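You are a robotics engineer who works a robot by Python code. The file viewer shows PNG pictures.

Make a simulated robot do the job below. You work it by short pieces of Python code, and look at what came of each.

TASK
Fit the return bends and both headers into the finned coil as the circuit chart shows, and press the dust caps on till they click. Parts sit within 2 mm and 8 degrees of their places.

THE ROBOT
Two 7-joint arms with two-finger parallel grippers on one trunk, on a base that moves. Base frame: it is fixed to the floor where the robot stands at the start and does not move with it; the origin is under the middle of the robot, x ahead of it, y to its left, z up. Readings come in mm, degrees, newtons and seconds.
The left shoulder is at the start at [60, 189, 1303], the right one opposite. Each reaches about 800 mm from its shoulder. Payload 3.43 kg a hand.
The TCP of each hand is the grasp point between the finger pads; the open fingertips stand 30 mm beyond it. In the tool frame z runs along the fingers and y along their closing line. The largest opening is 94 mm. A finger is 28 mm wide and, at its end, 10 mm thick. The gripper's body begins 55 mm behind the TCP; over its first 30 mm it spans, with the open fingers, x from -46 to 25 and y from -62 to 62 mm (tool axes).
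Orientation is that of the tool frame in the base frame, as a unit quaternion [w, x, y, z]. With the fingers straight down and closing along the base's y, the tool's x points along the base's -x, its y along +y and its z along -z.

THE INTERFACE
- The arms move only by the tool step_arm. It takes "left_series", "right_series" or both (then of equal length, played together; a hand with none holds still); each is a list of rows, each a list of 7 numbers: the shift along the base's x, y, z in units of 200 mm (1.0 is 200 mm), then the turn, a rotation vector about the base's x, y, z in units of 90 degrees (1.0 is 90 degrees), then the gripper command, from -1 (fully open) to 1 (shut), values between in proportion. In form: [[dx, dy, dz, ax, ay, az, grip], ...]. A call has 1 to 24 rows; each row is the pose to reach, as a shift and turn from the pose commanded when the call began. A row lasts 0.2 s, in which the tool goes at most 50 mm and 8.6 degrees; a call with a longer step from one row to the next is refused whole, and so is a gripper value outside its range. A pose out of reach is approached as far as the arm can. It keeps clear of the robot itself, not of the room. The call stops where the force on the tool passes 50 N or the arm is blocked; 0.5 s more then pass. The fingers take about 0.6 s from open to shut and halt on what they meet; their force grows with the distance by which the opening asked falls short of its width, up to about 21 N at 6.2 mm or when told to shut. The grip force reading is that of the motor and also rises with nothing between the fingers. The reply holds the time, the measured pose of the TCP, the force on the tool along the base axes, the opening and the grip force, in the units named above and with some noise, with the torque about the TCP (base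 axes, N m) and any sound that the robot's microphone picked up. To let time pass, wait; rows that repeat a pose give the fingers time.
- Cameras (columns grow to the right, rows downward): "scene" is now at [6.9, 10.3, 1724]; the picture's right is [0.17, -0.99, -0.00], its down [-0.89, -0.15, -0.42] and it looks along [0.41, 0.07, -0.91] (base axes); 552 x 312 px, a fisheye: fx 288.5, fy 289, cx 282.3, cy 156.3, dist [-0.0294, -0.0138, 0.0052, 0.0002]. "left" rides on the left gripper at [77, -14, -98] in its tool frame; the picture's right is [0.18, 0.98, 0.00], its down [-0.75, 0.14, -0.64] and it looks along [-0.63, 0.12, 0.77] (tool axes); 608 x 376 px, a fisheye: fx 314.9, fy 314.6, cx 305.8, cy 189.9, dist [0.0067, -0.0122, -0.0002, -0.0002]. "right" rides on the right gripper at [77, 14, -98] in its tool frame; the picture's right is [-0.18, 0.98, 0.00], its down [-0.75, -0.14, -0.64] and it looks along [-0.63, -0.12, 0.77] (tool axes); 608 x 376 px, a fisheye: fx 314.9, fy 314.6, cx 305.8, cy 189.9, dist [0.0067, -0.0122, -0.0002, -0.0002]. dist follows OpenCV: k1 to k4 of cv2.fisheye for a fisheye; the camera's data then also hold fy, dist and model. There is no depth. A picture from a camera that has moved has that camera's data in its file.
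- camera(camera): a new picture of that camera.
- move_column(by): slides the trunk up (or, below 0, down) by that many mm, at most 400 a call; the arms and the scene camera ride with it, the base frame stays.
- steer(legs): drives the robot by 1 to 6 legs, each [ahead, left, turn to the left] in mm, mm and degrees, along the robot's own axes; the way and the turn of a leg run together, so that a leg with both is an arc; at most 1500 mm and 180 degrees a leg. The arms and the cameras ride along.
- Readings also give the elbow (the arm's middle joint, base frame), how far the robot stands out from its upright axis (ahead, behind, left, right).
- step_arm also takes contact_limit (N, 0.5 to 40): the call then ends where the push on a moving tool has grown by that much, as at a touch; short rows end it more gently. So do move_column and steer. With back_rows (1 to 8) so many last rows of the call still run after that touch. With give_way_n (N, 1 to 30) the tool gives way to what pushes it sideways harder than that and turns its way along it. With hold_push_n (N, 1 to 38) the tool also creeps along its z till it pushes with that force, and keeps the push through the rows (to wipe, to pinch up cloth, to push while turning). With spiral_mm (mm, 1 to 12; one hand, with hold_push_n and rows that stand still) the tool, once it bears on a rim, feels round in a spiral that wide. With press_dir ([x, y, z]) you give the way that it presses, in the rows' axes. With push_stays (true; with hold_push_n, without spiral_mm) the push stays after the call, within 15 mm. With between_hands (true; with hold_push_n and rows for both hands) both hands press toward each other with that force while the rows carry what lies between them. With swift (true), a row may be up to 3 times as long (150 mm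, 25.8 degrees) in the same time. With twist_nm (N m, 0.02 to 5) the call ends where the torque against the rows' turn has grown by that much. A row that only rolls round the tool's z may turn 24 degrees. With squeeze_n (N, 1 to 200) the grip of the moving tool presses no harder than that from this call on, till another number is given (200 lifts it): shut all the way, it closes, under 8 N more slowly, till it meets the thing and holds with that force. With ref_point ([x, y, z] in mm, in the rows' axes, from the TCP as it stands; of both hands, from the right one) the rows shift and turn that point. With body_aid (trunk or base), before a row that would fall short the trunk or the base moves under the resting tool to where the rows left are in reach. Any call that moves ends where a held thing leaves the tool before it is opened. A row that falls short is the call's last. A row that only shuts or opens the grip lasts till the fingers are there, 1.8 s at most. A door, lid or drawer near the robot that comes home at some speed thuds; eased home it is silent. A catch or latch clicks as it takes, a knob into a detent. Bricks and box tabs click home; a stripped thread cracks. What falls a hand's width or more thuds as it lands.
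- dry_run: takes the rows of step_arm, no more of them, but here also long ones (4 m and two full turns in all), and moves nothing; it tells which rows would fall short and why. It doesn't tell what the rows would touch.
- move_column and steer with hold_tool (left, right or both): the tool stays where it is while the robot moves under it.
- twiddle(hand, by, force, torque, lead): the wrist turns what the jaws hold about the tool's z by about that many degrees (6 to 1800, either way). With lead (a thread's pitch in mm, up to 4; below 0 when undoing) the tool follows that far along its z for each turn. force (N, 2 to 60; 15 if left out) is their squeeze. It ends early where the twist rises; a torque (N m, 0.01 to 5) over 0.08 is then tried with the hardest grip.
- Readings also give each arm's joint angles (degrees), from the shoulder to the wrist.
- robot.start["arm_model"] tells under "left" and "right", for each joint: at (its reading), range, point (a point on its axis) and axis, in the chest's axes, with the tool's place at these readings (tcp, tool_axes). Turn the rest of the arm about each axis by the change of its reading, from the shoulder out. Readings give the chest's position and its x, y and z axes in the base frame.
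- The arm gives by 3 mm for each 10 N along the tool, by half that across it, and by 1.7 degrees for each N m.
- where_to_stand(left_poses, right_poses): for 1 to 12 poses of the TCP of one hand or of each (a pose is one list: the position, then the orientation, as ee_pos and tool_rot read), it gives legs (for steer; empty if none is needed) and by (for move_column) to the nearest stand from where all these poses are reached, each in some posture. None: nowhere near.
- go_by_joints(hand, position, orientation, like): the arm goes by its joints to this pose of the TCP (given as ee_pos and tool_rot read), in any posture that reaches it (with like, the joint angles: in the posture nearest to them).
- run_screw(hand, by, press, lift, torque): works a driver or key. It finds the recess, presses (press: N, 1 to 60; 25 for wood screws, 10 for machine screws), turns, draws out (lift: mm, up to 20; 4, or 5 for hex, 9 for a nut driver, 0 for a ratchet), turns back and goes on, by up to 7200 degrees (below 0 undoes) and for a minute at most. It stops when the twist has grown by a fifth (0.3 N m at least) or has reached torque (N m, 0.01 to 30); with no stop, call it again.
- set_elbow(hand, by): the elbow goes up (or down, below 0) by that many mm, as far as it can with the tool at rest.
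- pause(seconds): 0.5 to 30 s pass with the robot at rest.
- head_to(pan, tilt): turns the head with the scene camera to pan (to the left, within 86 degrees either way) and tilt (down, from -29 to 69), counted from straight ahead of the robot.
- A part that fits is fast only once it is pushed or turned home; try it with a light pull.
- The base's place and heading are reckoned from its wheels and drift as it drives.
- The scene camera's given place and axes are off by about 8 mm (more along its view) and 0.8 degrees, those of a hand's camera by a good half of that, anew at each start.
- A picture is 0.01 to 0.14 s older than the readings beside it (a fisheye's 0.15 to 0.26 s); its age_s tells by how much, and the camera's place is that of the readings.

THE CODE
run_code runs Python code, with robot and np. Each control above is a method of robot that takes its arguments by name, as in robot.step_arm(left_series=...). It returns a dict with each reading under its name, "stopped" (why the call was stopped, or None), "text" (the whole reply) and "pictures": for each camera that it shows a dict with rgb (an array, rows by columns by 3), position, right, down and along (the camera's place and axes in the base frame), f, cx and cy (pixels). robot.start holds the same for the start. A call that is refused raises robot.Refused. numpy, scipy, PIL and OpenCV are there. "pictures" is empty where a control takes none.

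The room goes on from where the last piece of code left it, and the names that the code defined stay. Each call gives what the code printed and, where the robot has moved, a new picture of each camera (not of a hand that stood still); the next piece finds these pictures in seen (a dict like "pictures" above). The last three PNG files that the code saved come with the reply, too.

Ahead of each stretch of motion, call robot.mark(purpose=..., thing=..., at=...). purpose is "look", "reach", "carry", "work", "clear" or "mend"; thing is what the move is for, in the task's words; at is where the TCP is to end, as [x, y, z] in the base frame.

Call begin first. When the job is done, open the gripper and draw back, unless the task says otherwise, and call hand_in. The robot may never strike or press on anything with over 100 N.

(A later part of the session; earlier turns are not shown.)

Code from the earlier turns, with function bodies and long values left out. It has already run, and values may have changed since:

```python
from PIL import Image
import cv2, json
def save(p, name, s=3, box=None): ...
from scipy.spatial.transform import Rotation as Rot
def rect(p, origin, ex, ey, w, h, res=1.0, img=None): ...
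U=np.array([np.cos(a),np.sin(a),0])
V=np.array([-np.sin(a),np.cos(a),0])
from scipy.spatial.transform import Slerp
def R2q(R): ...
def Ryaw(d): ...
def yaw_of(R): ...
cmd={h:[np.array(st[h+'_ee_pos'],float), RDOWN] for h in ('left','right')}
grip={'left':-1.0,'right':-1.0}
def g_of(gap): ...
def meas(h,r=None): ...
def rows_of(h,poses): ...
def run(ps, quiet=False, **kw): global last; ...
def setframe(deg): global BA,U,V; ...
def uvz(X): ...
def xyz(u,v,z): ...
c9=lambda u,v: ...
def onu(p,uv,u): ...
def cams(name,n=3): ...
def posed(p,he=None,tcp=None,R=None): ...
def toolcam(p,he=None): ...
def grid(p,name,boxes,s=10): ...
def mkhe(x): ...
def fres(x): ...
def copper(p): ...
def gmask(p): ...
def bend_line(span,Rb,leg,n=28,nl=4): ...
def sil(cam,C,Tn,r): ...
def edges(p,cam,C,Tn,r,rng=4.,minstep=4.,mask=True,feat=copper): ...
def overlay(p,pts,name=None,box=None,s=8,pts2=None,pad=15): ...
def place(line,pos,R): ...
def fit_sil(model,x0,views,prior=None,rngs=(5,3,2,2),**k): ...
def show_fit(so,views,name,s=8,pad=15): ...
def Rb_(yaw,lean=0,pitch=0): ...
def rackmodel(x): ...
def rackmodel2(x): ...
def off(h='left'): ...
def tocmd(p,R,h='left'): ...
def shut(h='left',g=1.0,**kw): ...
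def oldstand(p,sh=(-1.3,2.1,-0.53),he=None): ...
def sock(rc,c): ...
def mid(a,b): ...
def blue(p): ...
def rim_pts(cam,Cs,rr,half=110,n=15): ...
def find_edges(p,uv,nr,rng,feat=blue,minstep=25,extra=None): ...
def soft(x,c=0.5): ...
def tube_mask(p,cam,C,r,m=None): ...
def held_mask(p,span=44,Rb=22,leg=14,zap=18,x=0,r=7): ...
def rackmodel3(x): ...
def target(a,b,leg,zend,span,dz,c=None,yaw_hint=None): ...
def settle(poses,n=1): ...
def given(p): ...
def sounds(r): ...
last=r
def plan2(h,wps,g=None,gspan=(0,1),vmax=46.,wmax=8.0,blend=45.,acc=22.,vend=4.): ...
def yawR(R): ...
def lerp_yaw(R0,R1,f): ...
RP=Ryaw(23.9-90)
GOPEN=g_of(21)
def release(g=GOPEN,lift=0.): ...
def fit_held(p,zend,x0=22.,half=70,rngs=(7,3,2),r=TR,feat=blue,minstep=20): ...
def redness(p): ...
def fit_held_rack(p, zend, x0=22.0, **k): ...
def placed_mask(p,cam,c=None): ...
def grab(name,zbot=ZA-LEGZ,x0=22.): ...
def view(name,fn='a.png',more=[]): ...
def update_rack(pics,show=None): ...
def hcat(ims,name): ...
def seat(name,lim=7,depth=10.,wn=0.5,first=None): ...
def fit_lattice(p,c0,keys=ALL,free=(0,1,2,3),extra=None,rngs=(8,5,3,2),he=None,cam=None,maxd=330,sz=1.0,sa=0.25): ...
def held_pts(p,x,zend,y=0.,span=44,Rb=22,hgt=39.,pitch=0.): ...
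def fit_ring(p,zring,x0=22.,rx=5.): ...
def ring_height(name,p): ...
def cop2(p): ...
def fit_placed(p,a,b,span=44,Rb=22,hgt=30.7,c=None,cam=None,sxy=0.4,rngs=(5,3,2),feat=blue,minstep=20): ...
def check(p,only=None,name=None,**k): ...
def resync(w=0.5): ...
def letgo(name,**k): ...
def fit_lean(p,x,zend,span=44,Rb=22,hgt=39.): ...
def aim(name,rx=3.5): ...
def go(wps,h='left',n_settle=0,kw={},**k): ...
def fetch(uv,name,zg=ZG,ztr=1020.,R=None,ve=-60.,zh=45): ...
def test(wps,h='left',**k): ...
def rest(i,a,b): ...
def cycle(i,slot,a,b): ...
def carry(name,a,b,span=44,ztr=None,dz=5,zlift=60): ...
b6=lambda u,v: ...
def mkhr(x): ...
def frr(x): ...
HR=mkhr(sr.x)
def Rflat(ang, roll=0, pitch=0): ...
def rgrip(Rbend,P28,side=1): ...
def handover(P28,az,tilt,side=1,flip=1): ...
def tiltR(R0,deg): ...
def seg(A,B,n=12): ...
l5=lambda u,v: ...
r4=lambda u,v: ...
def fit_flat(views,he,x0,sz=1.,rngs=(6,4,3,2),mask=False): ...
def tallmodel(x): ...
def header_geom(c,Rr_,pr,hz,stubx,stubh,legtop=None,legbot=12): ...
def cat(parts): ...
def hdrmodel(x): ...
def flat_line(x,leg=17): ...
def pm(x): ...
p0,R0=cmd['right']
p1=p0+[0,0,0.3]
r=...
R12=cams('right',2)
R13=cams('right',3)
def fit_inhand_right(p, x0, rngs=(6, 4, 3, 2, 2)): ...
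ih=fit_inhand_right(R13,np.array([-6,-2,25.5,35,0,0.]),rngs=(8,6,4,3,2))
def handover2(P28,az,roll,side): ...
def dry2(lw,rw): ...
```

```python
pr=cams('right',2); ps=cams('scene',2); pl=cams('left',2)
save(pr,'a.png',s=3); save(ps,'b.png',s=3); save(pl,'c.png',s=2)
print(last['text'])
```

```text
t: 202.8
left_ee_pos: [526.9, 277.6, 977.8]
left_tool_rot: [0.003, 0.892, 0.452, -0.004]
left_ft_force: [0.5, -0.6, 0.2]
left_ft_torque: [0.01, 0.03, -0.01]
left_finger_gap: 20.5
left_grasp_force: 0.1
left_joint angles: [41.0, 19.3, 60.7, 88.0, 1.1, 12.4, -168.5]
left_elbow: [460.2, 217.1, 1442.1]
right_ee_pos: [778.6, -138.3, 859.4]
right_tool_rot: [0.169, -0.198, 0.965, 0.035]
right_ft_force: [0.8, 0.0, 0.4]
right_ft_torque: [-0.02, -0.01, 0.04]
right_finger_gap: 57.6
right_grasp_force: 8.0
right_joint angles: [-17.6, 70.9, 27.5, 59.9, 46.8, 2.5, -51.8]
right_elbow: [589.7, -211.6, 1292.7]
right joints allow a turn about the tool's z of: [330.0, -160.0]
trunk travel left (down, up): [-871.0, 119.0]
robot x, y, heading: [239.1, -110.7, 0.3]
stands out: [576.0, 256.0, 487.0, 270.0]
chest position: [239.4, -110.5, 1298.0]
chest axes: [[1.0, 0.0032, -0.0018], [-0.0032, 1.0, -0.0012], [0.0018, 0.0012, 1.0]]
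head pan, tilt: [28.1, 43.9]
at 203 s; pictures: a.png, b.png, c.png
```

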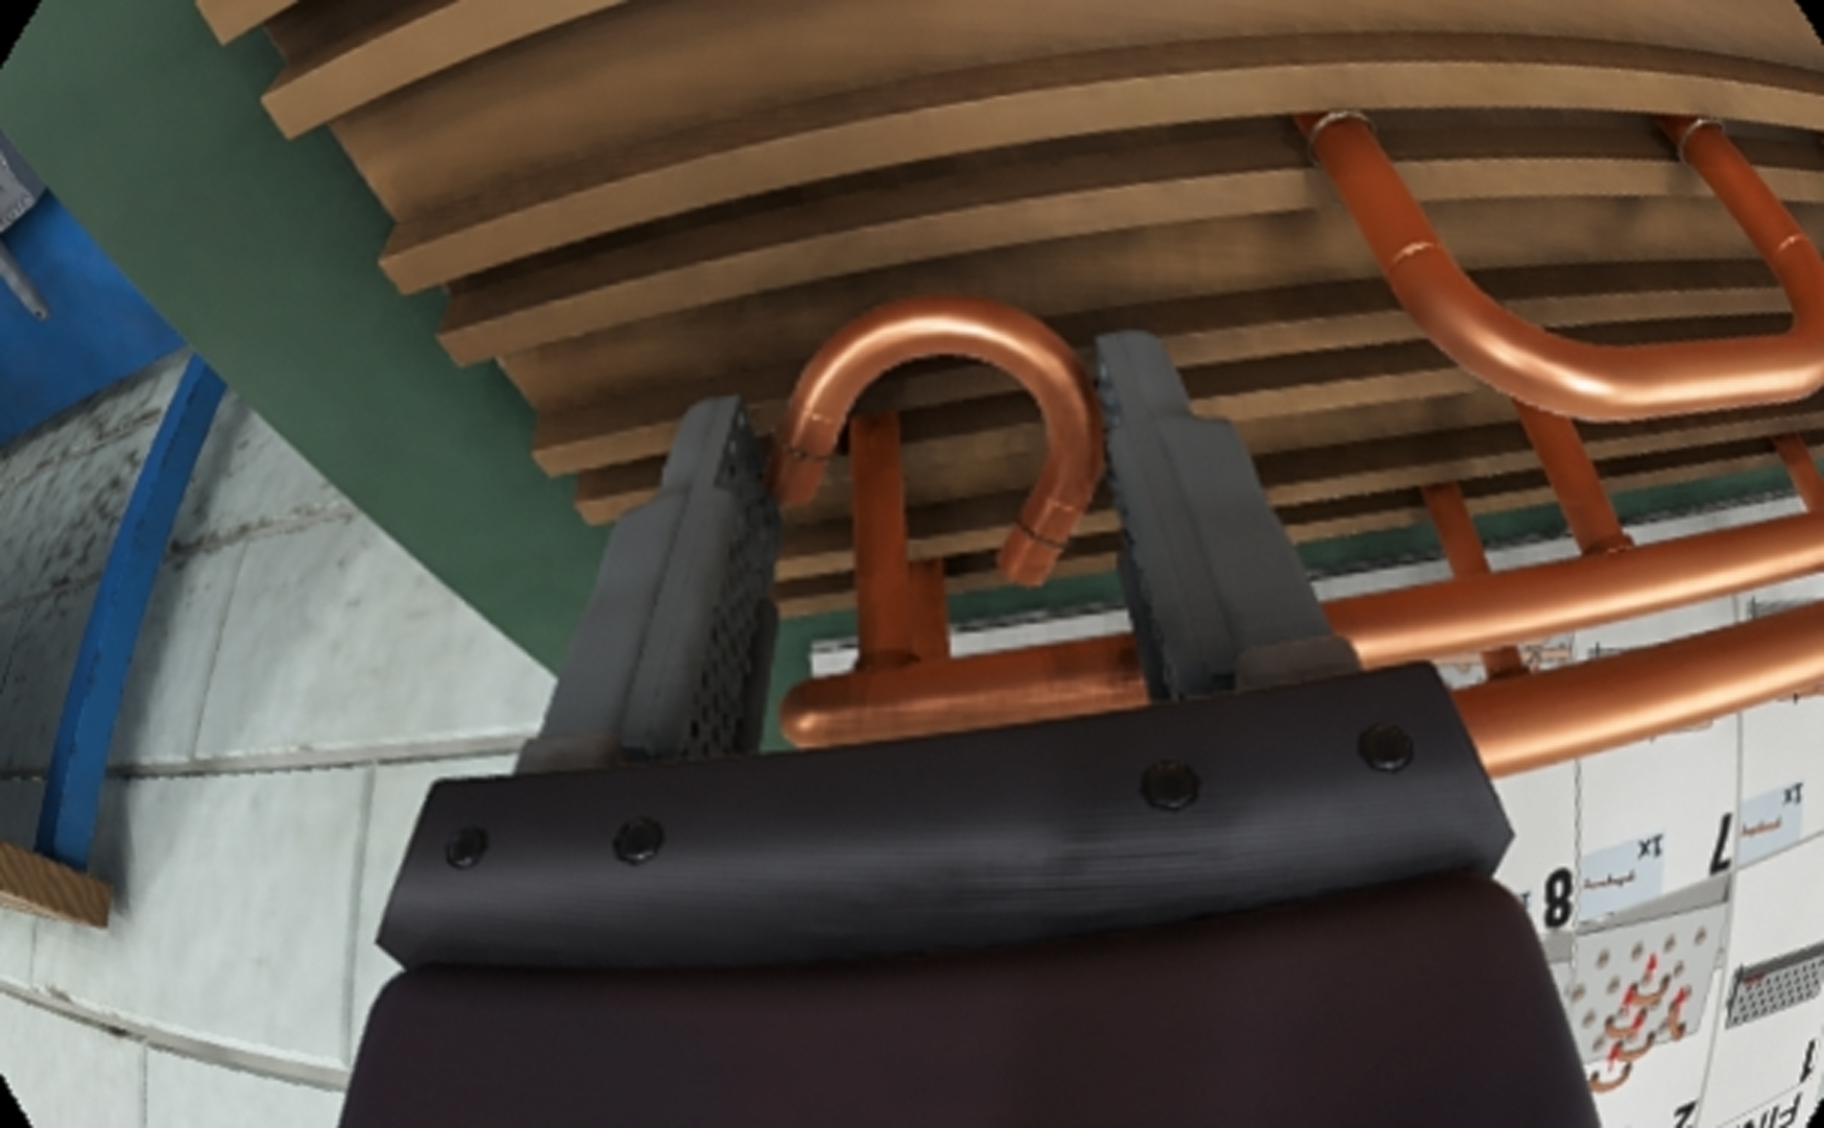

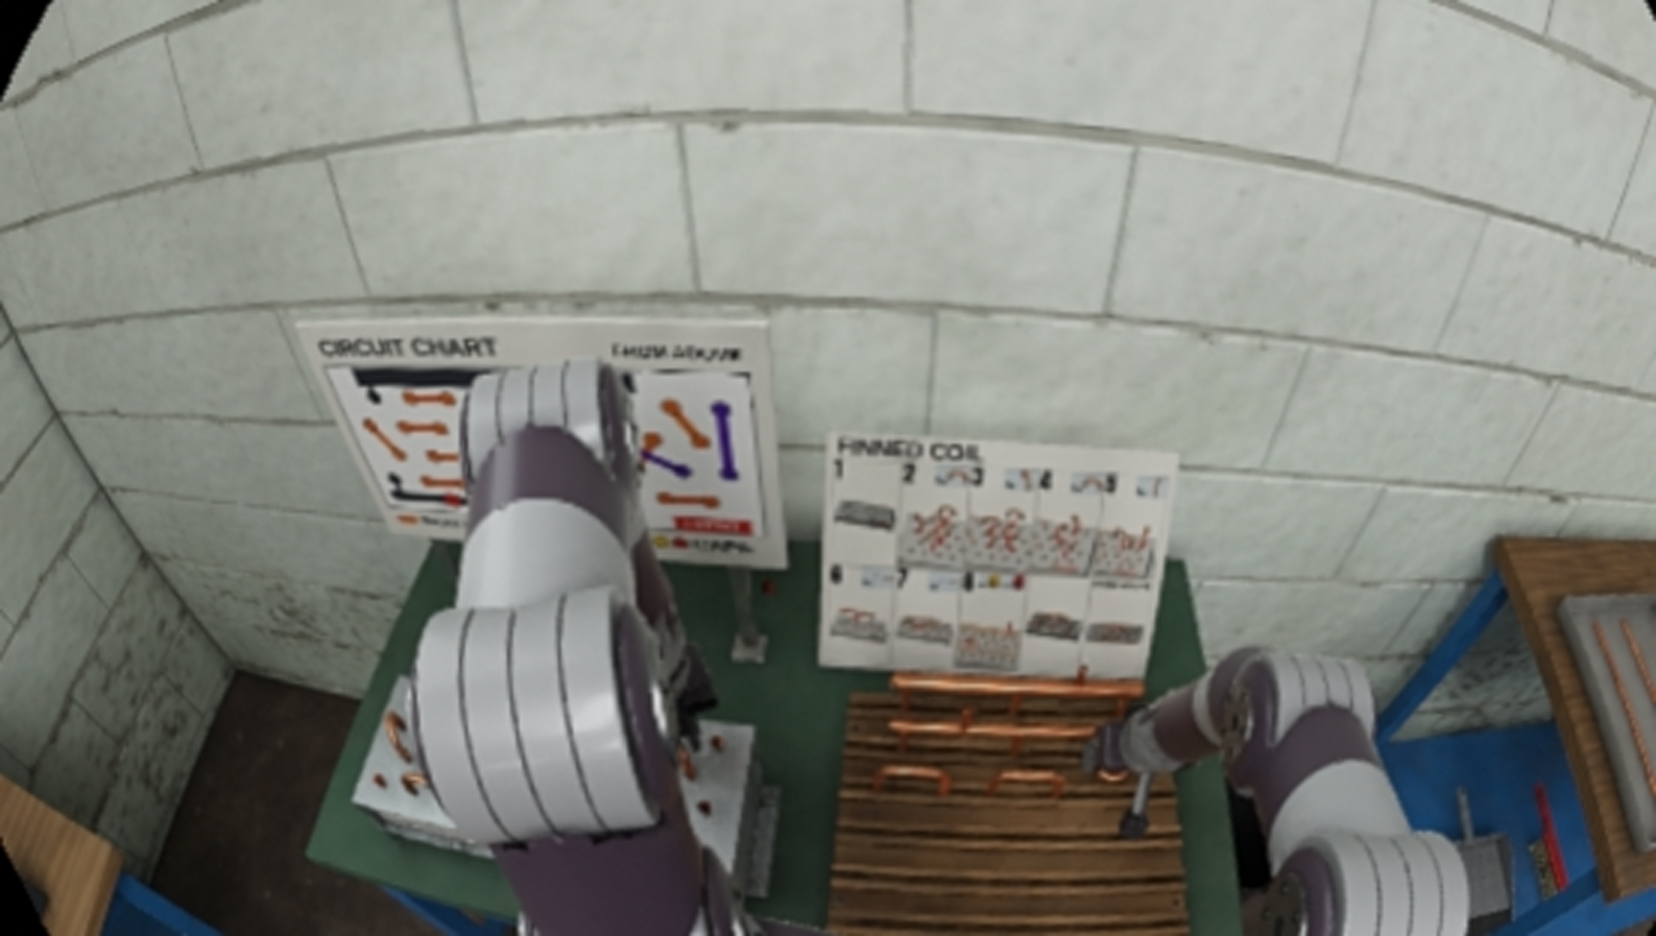

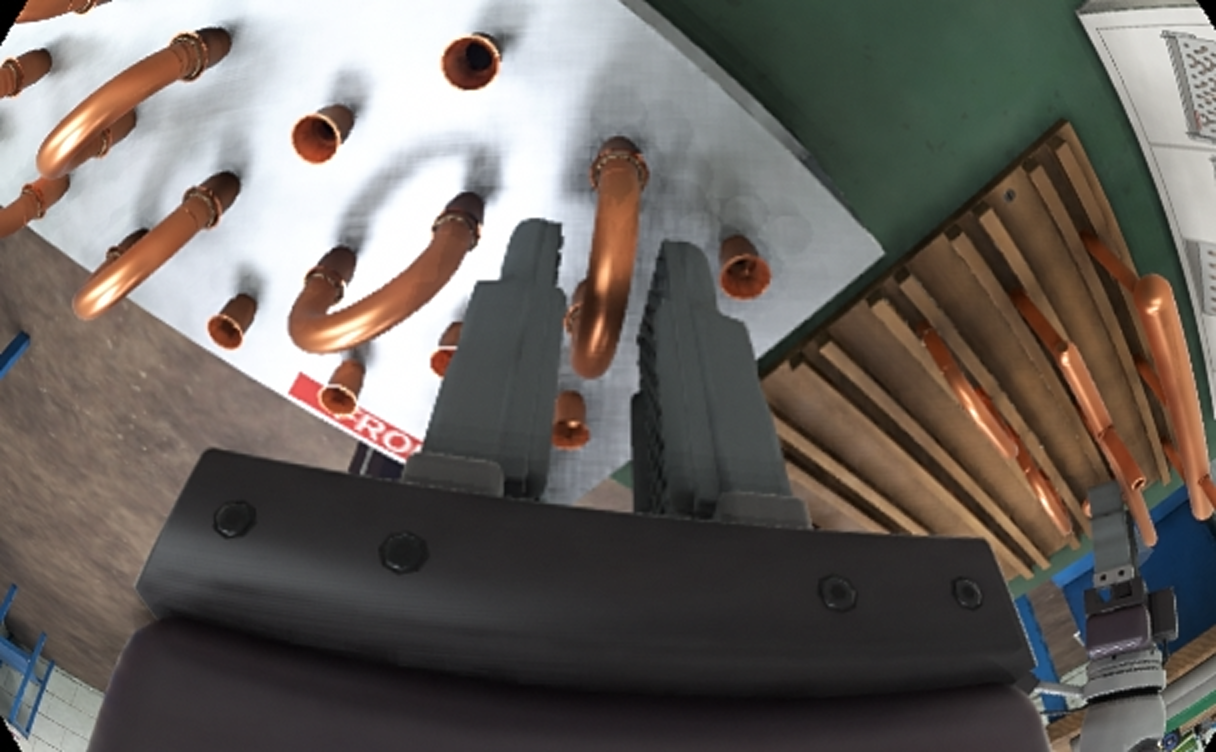

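```python
pr=cams('right',3); ih=fit_inhand_right(pr,ih.x,rngs=(3,2,2)); print(ih.x,ih.rms)
Rb0=pr['R']*ih.R; P0=pr['tcp']+pr['R'].apply(ih.x[:3]); print('P28 now',uvz(P0),Rb0.as_matrix().round(2))
RH=Rflat(0)*ih.R.inv(); print('hand',yaw_of(RH))
Pt=xyz(543,-532,818+4.76); TH=Pt-RH.apply(ih.x[:3]); print('tcp target',uvz(TH))
p=uvz(cmd['right'][0]); R0=cmd['right'][1]
wps=[(xyz(p[0]-35,p[1]-3,p[2]+3),None,8),(TH+[0,0,14],RH,13)]
print(test(wps,h='right',wmax=4.5*46/13 if False else 8,vmax=20))
```

```text
[-5.6  -0.57 24.55 32.17  0.45 -4.37] 0.17826555259592622
P28 now [ 668.63 -443.78  838.21] [[ 0.12  0.38 -0.92]
 [ 0.97  0.16  0.19]
 [ 0.21 -0.91 -0.35]]
hand [-33.89   3.38   2.8 ]
tcp target [ 541.34 -528.66  847.67]
(16, 'every row is in reach')
at 203 s; pictures: scene
```

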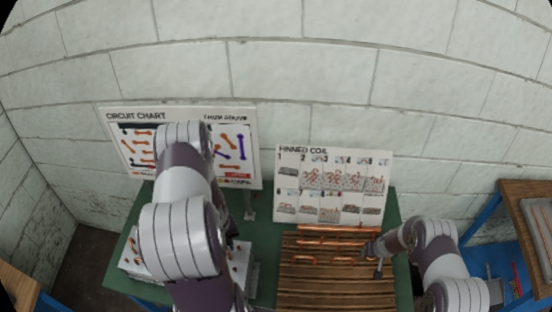

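```python
robot.mark(purpose='mend',thing='dropped short return bend',at=TH.tolist())
wps=[(xyz(p[0]-22,p[1]-1,p[2]+9),None,8),(TH+[0,0,12],RH,13)]
r=go(wps,h='right',vmax=22,n_settle=1,vend=3,kw=dict(contact_limit=5))
pr=cams('right',3); ih=fit_inhand_right(pr,ih.x,rngs=(4,3,2)); print(ih.x,ih.rms,r['right_finger_gap'])
print('P28',uvz(pr['tcp']+pr['R'].apply(ih.x[:3])))
cam=posed(pr,HR)
im=rect(cam,xyz(620,-440,818),-V,-U,140,160,0.2)
im=np.ascontiguousarray(im)
for vv in range(-440,-581,-20):
    x=int((-440-vv)/0.2); cv2.line(im,(x,0),(x,12),(255,255,0),1); cv2.putText(im,str(vv),(x+2,24),0,0.45,(255,255,0),1)
for uu in range(620,459,-20):
    y=int((620-uu)/0.2); cv2.line(im,(0,y),(12,y),(255,255,0),1); cv2.putText(im,str(uu),(14,y+4),0,0.45,(255,255,0),1)
Image.fromarray(im).save('a.png'); save(pr,'b.png',s=2)
```

```text
right t 209.1 pos [ 709.3 -262.7  860.3] ypr [-33.94   3.26   2.67] F [1.0, -0.5, 0.0] T [-0.04, -0.05, 0.02] gap 57.6 gf 7.6 stop None
   rows 17 cmd-meas [ 0.27 -0.07 -0.63]
[-5.58 -0.56 24.44 32.35  1.16 -5.35] 0.2101751008419733 57.6
P28 [ 542.81 -531.9   835.51]
at 209 s; pictures: scene, right, a.png, b.png
```

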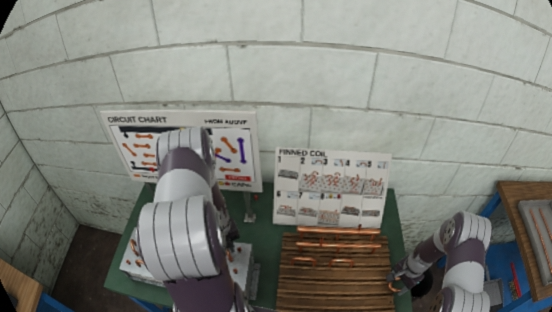

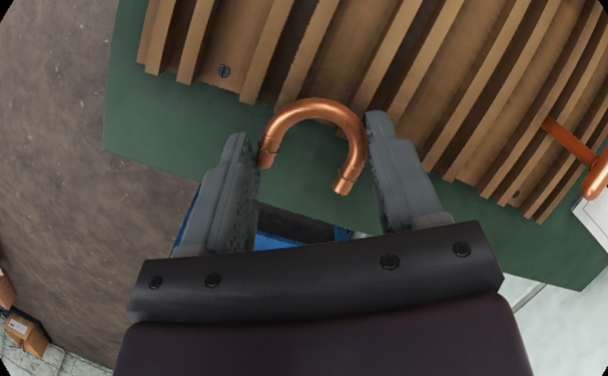

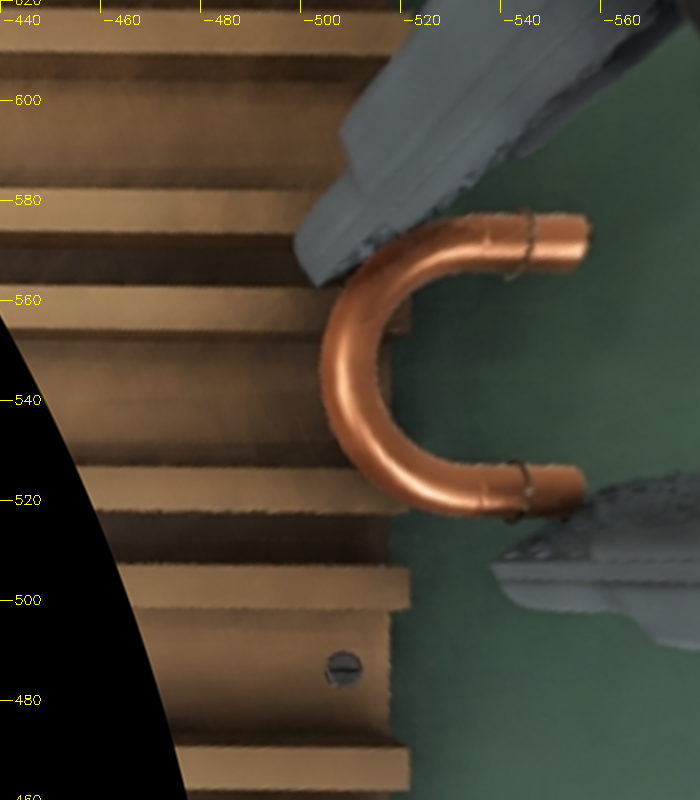

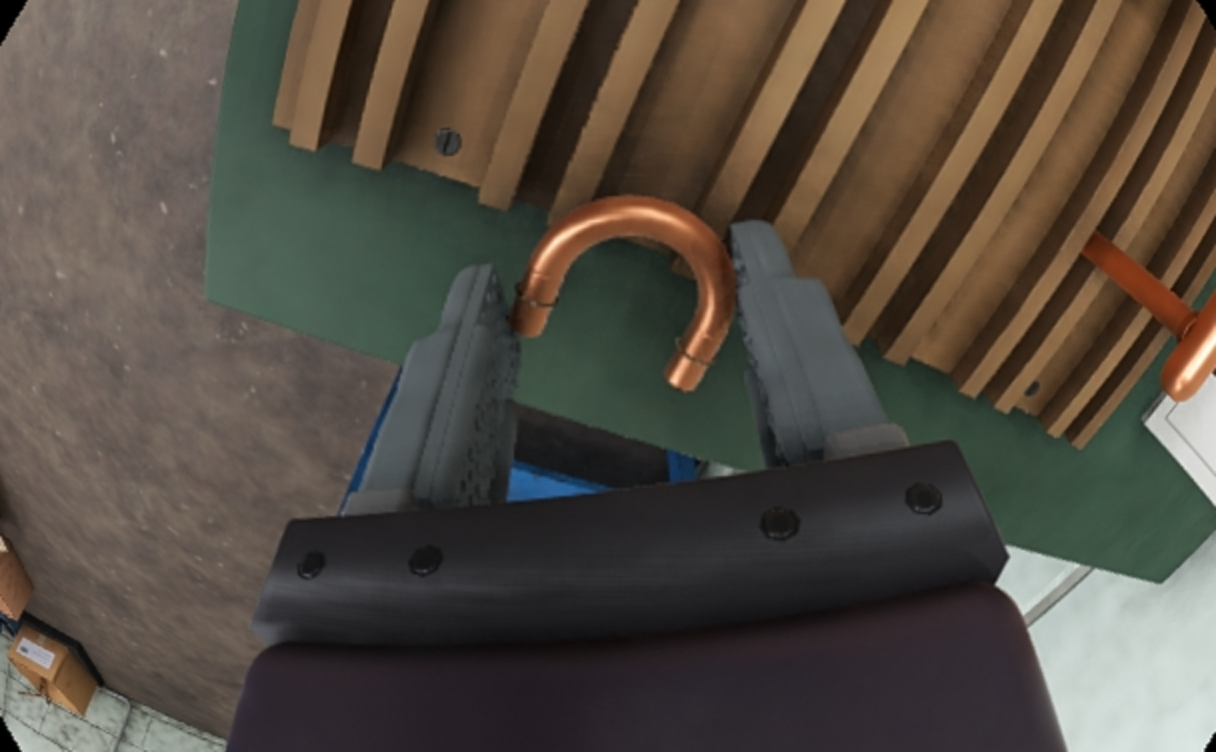

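```python
RH=Rflat(0)*ih.R.inv(); RH=Slerp([0,1],Rot.concatenate([cmd['right'][1],RH]))(0.5)
Pt=xyz(540.5,-526.5,822.8); TH=Pt-RH.apply(ih.x[:3]); print(uvz(TH))
robot.mark(purpose='mend',thing='dropped short return bend',at=TH.tolist())
ps_=[(TH+[0,0,dz],RH,1.0) for dz in (8,4,2,0.5,-1,-2.5,-4)]
r=run({'right':ps_},contact_limit=2.5)
pr=cams('right',3); ih2=fit_inhand_right(pr,ih.x,rngs=(4,3,2)); print(ih2.x,ih2.rms,r['right_finger_gap'])
print('P28',uvz(pr['tcp']+pr['R'].apply(ih2.x[:3])))
save(pr,'b.png',s=2)
```

```text
[ 538.82 -523.43  847.63]
right t 210.7 pos [ 705.3 -258.5  849.5] ypr [-33.95   3.41   2.96] F [-0.5, -0.3, -0.6] T [0.01, -0.02, 0.03] gap 57.6 gf 7.3 stop stopped in row 5 (right hand): the force on the tool changed by as much as was asked; the commanded pose now lies on the row's line, as far along as the tool got
[-5.62 -0.52 24.81 32.48  0.08 -4.14] 0.2077640808188526 57.6
P28 [ 540.89 -526.27  824.32]
at 211 s; pictures: scene, right, b.png
```

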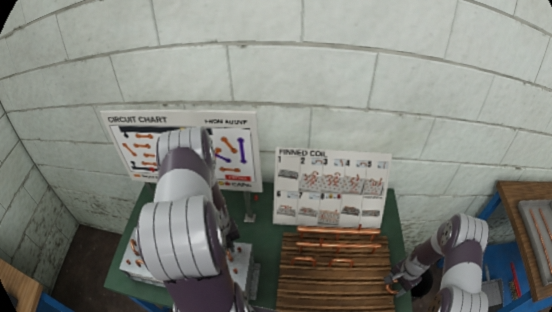

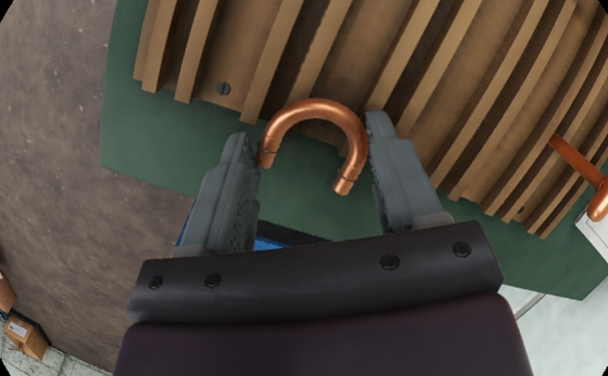

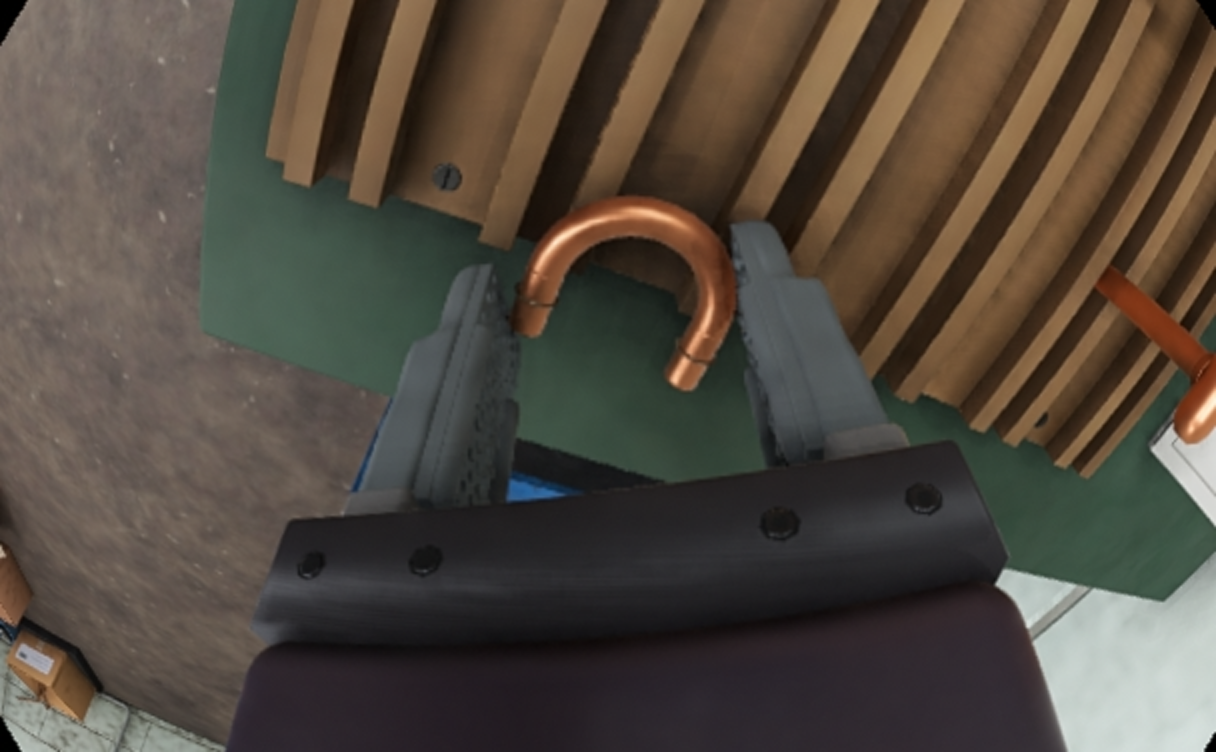

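```python
robot.mark(purpose='mend',thing='dropped short return bend',at=cmd['right'][0].tolist())
r=shut('right',g_of(70))
pr=cams('right',3); 
ff=fit_flat([pr],HR,np.array([540.9,-526.3,823.3,0,0,0]),sz=1.,rngs=(4,3,2)); print(ff.x,ff.rms,ff.n)
show_fit(ff,[pr],'a.png',s=6,pad=30); print([l for l in r['text'].split('\n') if 'heard' in l])
```

```text
right t 211.3 pos [ 705.1 -259.7  849.4] ypr [-33.87   3.86   3.45] F [-0.3, -1.1, 0.7] T [0.0, 0.0, -0.04] gap 70.6 gf 0.0 stop None
[ 539.92 -526.39  822.93   -0.5    -0.32    0.02] 0.2128792627528067 86
[]
at 211 s; pictures: scene, right, a.png
```

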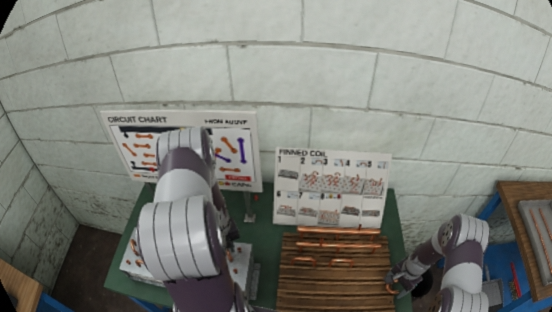

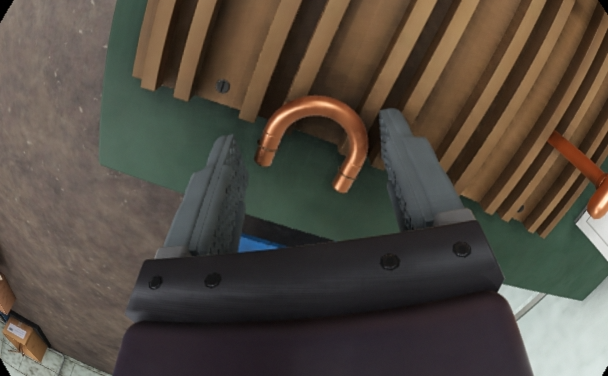

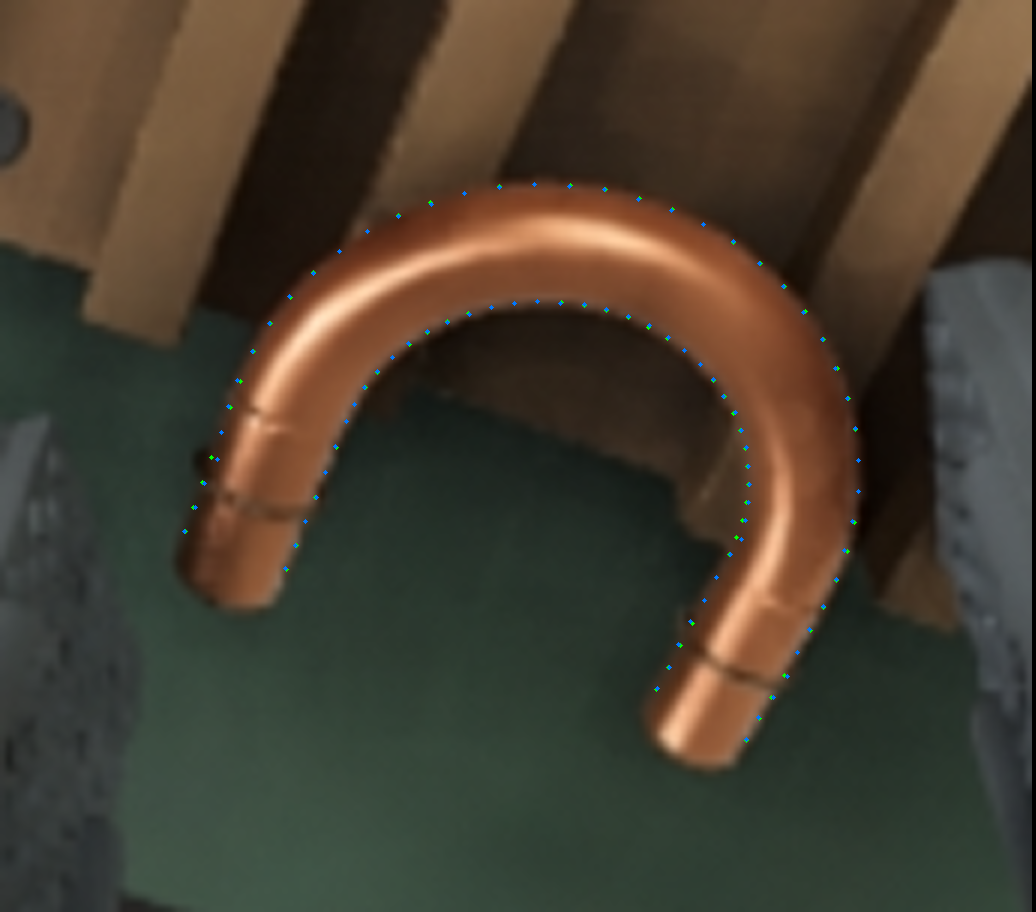

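```python
RG=Ryaw(114-0.5); p=uvz(cmd['right'][0])
TG=xyz(540.5,-526.4-12.5,838)
robot.mark(purpose='mend',thing='dropped short return bend',at=TG.tolist())
from scipy.spatial.transform import Slerp
R0=cmd['right'][1]
wps=[(xyz(p[0],p[1],p[2]+16),None,12),(xyz(540.5,-538.9,p[2]+17),RG,30)]
# plan2 spreads the turn over the second leg
r=go(wps,h='right',g=g_of(70),n_settle=1,blend=6)
pr=cams('right',3)
ff=fit_flat([pr],HR,ff.x,sz=1.,rngs=(8,6,4,3,2)); print(ff.x,ff.rms,ff.n)
cam=posed(pr,HR)
def rectlab(cam,u1,v1,z,w=140,h=160,res=0.2,step=20):
    im=np.ascontiguousarray(rect(cam,xyz(u1,v1,z),-V,-U,w,h,res))
    for vv in range(int(v1),int(v1-w)-1,-step):
        x=int((v1-vv)/res); cv2.line(im,(x,0),(x,12),(255,255,0),1); cv2.putText(im,str(vv),(x+2,24),0,0.45,(255,255,0),1)
    for uu in range(int(u1),int(u1-h)-1,-step):
        y=int((u1-uu)/res); cv2.line(im,(0,y),(12,y),(255,255,0),1); cv2.putText(im,str(uu),(14,y+4),0,0.45,(255,255,0),1)
    return im
Image.fromarray(rectlab(cam,620,-460,818)).save('b.png'); show_fit(ff,[pr],'a.png',s=6,pad=30); print(uvz(pr['tcp']))
```

```text
right t 218.4 pos [ 712.4 -273.2  865.5] ypr [113.26   0.25   0.03] F [0.2, 0.2, 0.6] T [0.0, 0.01, 0.03] gap 70.6 gf 0.0 stop None
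   rows 32 cmd-meas [0.56 0.73 1.  ]
[ 539.69 -527.19  822.42   -0.67    1.37    1.02] 0.21540615200177474 86
[ 539.69 -539.34  865.5 ]
at 218 s; pictures: scene, right, b.png, a.png
```

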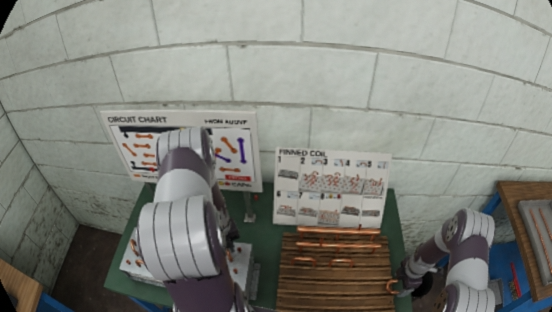

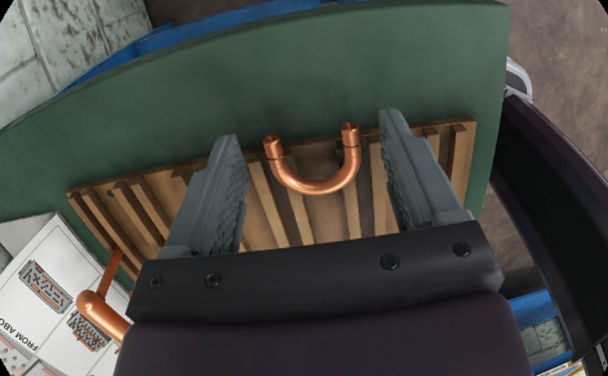

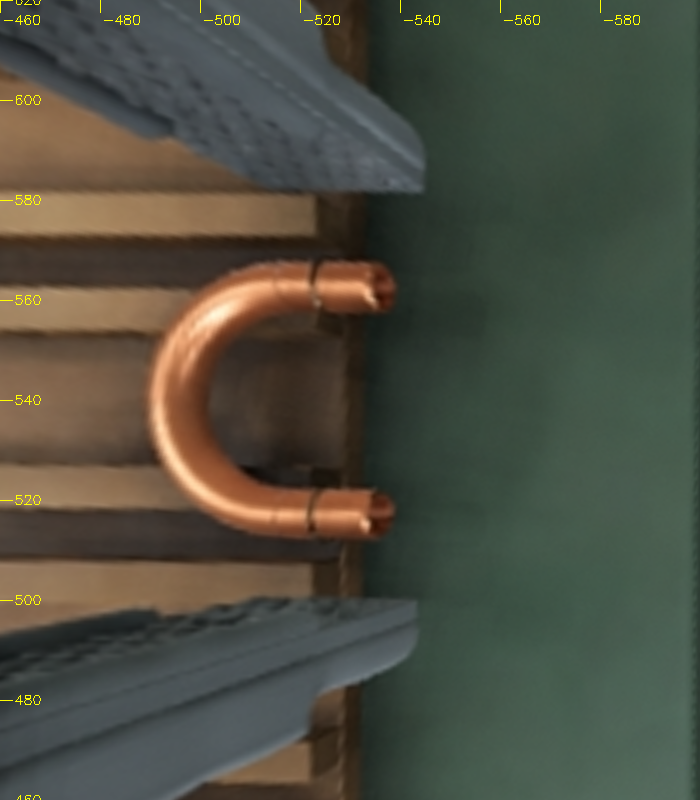

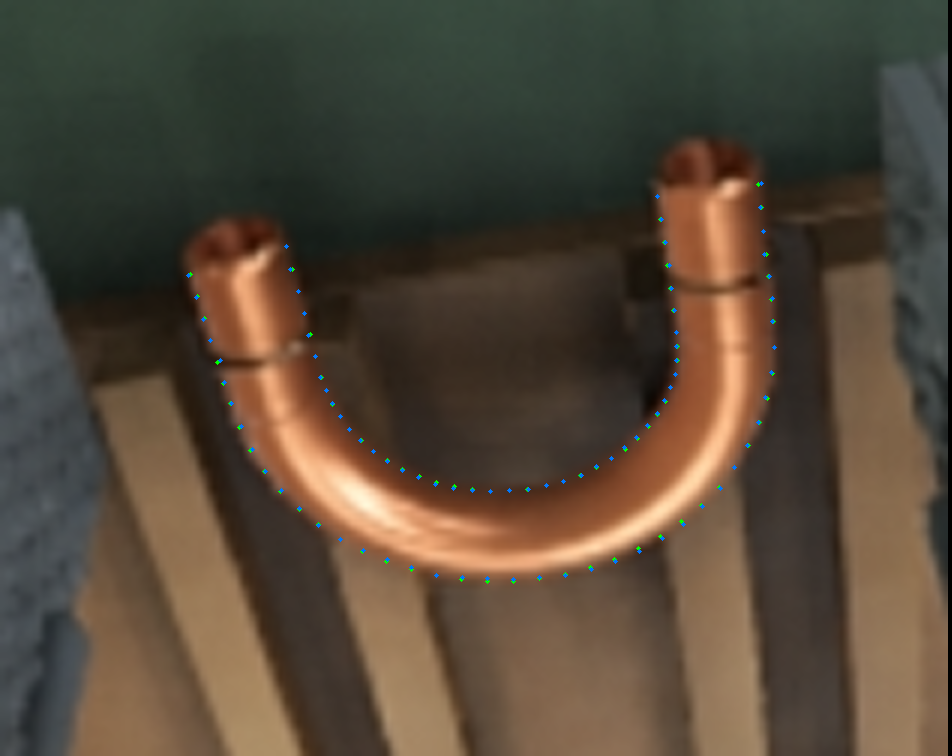

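```python
TG=xyz(539.9,-538.8,838.5); RG=Ryaw(113.4)
robot.mark(purpose='mend',thing='dropped short return bend',at=TG.tolist())
r=run({'right':[(TG+[0,0,dz],RG,g_of(gp)) for dz,gp in ((23,70),(18,68),(13,66),(8,64),(3,64),(0,64))]},contact_limit=4)
assert not r['stopped']
print(uvz(meas('right')[0]))
r=shut('right',1.0,squeeze_n=12)
pr=cams('right',3)
ff2=fit_flat([pr],HR,ff.x,sz=1.,rngs=(4,3,2)); print(ff2.x,ff2.rms,ff2.n); show_fit(ff2,[pr],'a.png',s=6,pad=30)
```

```text
right t 219.9 pos [ 712.3 -272.6  837.7] ypr [113.26   0.03   0.16] F [0.0, -1.3, -0.1] T [0.0, 0.02, -0.01] gap 64.6 gf 0.1 stop None
[ 539.84 -538.75  837.7 ]
right t 221.1 pos [ 712.4 -272.2  837.6] ypr [113.41   0.25   0.03] F [-0.3, 0.6, 0.0] T [0.04, 0.0, -0.02] gap 52.5 gf 10.1 stop None
[ 540.13 -526.56  822.64   -0.35    0.81    1.69] 0.32198663673928213 86
at 221 s; pictures: scene, right, a.png
```

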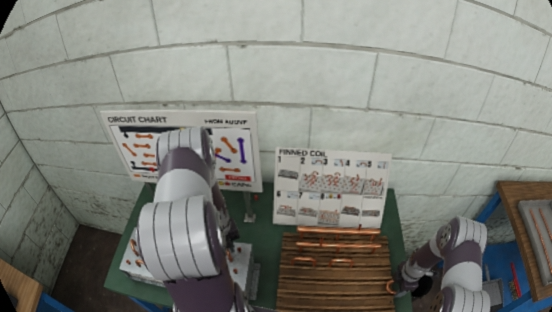

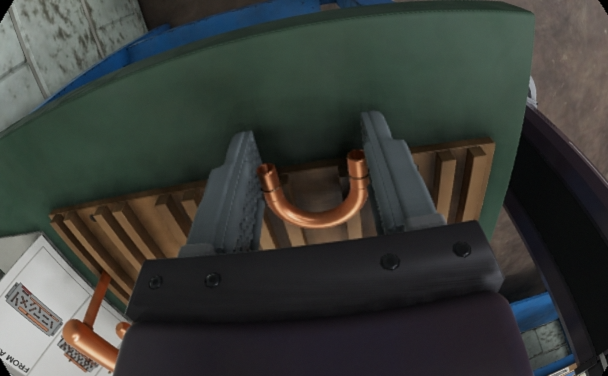

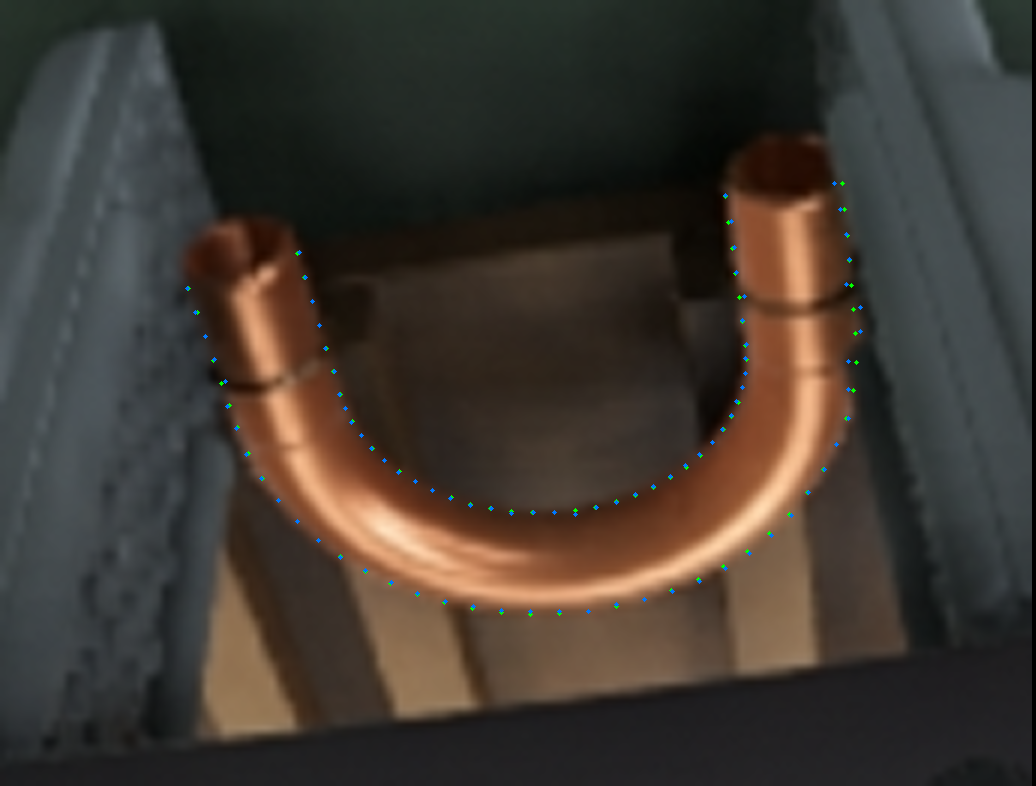

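```python
Rr,Tr=pr['R'],pr['tcp']
Pt_=Rr.inv().apply(xyz(*ff2.x[:3])-Tr); print('P28 in tool',Pt_)
Pt_=np.array([-12.2,0,15.0])
Rbh,(pR,RR_),(pL,RL_)=handover2(xyz(600,-405,960),-3,0,-1)
pR=xyz(600,-405,960)-RR_.apply(Pt_); print(uvz(pR),uvz(pL),yaw_of(RL_),RR_.as_matrix().round(2))
p=uvz(cmd['right'][0]); R0=cmd['right'][1]
Rmid=tiltR(Ryaw(60),-25)
rw=[(xyz(p[0],p[1],p[2]+22),None,9),(xyz(560,-490,915),Rmid,25),(pR,RR_,20)]
PR=plan2('right',rw,blend=25,wmax=7.5)
pl=uvz(cmd['left'][0])
lw=[(xyz(pl[0],pl[1],1040),None),(xyz(590,-60,1060),Ryaw(-100)),(xyz(600,-405,1065),RL_),(pL+[0,0,32],None,15)]
PL=plan2('left',lw,blend=35)
print(len(PR),len(PL))
n=max(len(PR),len(PL)+2)
def stretch(P,n,h,delay=True):
    k=n-len(P)
    return ([(cmd[h][0],cmd[h][1],grip[h])]*k+P) if delay else P+[P[-1]]*k
PL2=stretch(PL,n+2,'left'); PR2=stretch(PR,n+2,'right',False)
idx=np.unique(np.linspace(0,len(PL2)-1,24).round().astype(int))
print(robot.dry_run(left_series=rows_of('left',[PL2[i] for i in idx]),right_series=rows_of('right',[PR2[i] for i in idx]))['text'])
```

```text
P28 in tool [-11.83   0.03  14.98]
[ 585.02 -404.21  947.8 ] [ 600. -405. 1004.] [-69.   0.  -0.] [[ 0.   -0.36  0.93]
 [ 0.    0.93  0.36]
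 [-1.    0.    0.  ]]
41 16
right hand would fall short: row 15, 16, 17, 18, 19, 20, 21, 22, 23, 24 (row 15: joint 3, 7 at its end (1 is at the shoulder); short by 4.0 mm and 3.0 degrees; another posture of the arm reaches the last pose; with body_aid the robot looks for a place from which the rows are in reach)
at 221 s; pictures: scene
```

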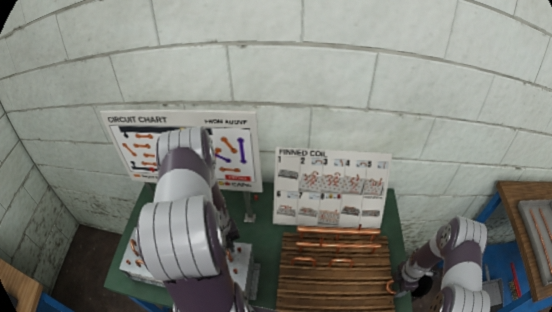

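```python
print(last['right_joint angles'] if 'right_joint angles' in last else [k for k in last.keys()])
def tryR(P28,az,mid):
    Rbh,(pR,RR_),(pL,RL_)=handover2(xyz(*P28),az,0,-1); pR=xyz(*P28)-RR_.apply(Pt_)
    rw=[(xyz(p[0],p[1],p[2]+22),None,9)]+[(xyz(*m[0]),tiltR(Ryaw(m[1]),-m[2]),25) for m in mid]+[(pR,RR_,20)]
    return test(rw,h='right',blend=25,wmax=7.5),rw
for P28,az,mid in [((600,-405,960),-3,[((570,-470,920),21,0)]),((600,-405,960),-3,[((570,-470,920),25,10)]),((600,-405,960),-3,[((570,-470,920),35,20)]),
                   ((600,-400,960),30,[((570,-470,920),60,20)]),((580,-380,960),60,[((560,-480,920),90,20)]),((560,-350,960),90,[((550,-480,920),114,30)]),((600,-350,960),45,[((560,-480,920),75,20)])]:
    print(P28,az,mid,tryR(P28,az,mid)[0])
```

```text
[-3.5, 88.4, -4.8, 83.8, 0.2, 12.8, -109.8]
(600, -405, 960) -3 [((570, -470, 920), 21, 0)] (54, 'right hand would fall short: row 16, 17, 18, 19, 20, 21, 22, 23, 24 (row 16: joint 3 at its end (1 is at the shoulder); short by 7.0 mm and 9.0 degrees; another posture of the arm reaches the last pose; with body_aid the robot looks for a place from which the rows are in reach)')
(600, -405, 960) -3 [((570, -470, 920), 25, 10)] (50, 'right hand would fall short: row 17, 18, 19, 20, 21, 22, 23, 24 (row 17: joint 3, 5, 7 at its end (1 is at the shoulder); short by 4.0 mm and 4.0 degrees; another posture of the arm reaches the last pose; with body_aid the robot looks for a place from which the rows are in reach)')
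(600, -405, 960) -3 [((570, -470, 920), 35, 20)] (45, 'right hand would fall short: row 17, 18, 19, 20, 21, 22, 23, 24 (row 17: joint 3, 7 at its end (1 is at the shoulder); short by 7.0 mm and 7.0 degrees; another posture of the arm reaches the last pose; with body_aid the robot looks for a place from which the rows are in reach)')
(600, -400, 960) 30 [((570, -470, 920), 60, 20)] (39, 'right hand would fall short: row 20, 21, 22, 23, 24 (row 20: joint 3, 6 at its end (1 is at the shoulder); short by 4.0 mm and 6.0 degrees; another posture of the arm reaches the last pose; with body_aid the robot looks for a place from which the rows are in reach)')
(580, -380, 960) 60 [((560, -480, 920), 90, 20)] (32, 'right hand would fall short: row 17, 18, 19, 20, 21, 22, 23, 24 (row 17: joint 6, 7 at its end (1 is at the shoulder); short by 7.0 mm and 8.0 degrees; another posture of the arm reaches the last pose; with body_aid the robot looks for a place from which the rows are in reach)')
(560, -350, 960) 90 [((550, -480, 920), 114, 30)] (29, 'right hand would fall short: row 13, 14, 15, 16, 17, 18, 19, 20, 21, 22, 23, 24 (row 13: joint 6 at its end (1 is at the shoulder); short by 13.0 mm and 6.0 degrees; another posture of the arm reaches the last pose; with body_aid the robot looks for a place from which the rows are in reach)')
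(600, -350, 960) 45 [((560, -480, 920), 75, 20)] (35, 'right hand would fall short: row 18, 19, 20, 21, 22, 23, 24 (row 18: joint 6 at its end (1 is at the shoulder); short by 8.0 mm and 4.0 degrees; another posture of the arm reaches the last pose; with body_aid the robot looks for a place from which the rows are in reach)')
at 221 s; pictures: scene
```

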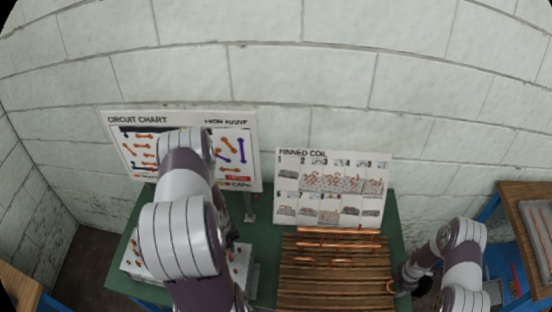

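```python
import types
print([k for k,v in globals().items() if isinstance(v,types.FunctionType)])
am=robot.start['arm_model']
for h in ('left','right'):
    print(h); print(am[h])
print([k for k in last.keys()])
```

```text
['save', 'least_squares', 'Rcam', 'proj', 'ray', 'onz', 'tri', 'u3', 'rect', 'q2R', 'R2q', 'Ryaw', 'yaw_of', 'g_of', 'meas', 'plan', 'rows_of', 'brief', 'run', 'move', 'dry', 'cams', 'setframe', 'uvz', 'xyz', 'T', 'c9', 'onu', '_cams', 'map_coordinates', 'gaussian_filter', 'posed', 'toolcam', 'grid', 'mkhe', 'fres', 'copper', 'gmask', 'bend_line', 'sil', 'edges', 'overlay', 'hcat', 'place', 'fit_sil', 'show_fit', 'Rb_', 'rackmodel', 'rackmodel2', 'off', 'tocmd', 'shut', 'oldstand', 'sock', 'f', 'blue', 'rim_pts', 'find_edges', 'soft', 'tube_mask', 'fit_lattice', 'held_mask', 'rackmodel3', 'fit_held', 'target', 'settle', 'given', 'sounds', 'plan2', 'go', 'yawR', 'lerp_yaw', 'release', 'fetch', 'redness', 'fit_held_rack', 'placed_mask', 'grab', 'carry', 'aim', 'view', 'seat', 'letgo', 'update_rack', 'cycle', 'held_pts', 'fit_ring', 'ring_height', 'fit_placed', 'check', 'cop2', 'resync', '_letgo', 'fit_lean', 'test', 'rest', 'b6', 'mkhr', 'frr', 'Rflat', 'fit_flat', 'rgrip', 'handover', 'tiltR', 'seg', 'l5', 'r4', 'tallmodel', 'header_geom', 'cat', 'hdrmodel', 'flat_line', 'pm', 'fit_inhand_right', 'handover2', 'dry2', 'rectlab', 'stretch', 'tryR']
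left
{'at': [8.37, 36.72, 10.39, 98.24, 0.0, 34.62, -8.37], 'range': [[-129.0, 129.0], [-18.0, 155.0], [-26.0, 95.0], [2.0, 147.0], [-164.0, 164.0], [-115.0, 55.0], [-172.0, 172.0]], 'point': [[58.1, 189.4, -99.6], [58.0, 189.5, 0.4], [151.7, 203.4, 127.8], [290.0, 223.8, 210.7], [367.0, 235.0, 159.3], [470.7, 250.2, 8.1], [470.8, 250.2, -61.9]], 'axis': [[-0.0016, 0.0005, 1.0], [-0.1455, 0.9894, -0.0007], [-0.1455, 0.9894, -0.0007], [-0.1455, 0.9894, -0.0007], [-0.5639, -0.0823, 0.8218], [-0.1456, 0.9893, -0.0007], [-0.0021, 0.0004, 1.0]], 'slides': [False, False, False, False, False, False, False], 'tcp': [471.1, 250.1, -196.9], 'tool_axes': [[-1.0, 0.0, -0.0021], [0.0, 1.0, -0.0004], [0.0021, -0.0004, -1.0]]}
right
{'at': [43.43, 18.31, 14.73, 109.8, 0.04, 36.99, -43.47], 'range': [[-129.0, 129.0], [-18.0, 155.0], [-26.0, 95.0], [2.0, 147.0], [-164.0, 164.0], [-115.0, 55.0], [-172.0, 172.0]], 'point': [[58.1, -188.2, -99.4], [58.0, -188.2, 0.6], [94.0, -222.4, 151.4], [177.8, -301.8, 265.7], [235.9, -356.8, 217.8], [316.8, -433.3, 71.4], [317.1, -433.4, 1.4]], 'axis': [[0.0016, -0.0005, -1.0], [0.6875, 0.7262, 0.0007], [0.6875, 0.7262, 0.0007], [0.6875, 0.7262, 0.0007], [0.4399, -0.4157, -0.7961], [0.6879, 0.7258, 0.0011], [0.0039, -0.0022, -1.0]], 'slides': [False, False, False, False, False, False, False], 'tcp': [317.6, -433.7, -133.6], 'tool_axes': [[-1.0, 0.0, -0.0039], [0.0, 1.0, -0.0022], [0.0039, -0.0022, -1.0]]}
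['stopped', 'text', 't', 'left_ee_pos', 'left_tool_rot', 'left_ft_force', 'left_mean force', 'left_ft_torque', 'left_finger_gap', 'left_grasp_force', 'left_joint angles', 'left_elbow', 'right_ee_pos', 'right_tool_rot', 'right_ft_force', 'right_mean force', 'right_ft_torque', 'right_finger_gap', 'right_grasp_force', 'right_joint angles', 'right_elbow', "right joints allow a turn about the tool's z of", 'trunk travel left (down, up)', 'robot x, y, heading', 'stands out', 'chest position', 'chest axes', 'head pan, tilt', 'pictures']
at 221 s; pictures: none, as the robot has not moved
```

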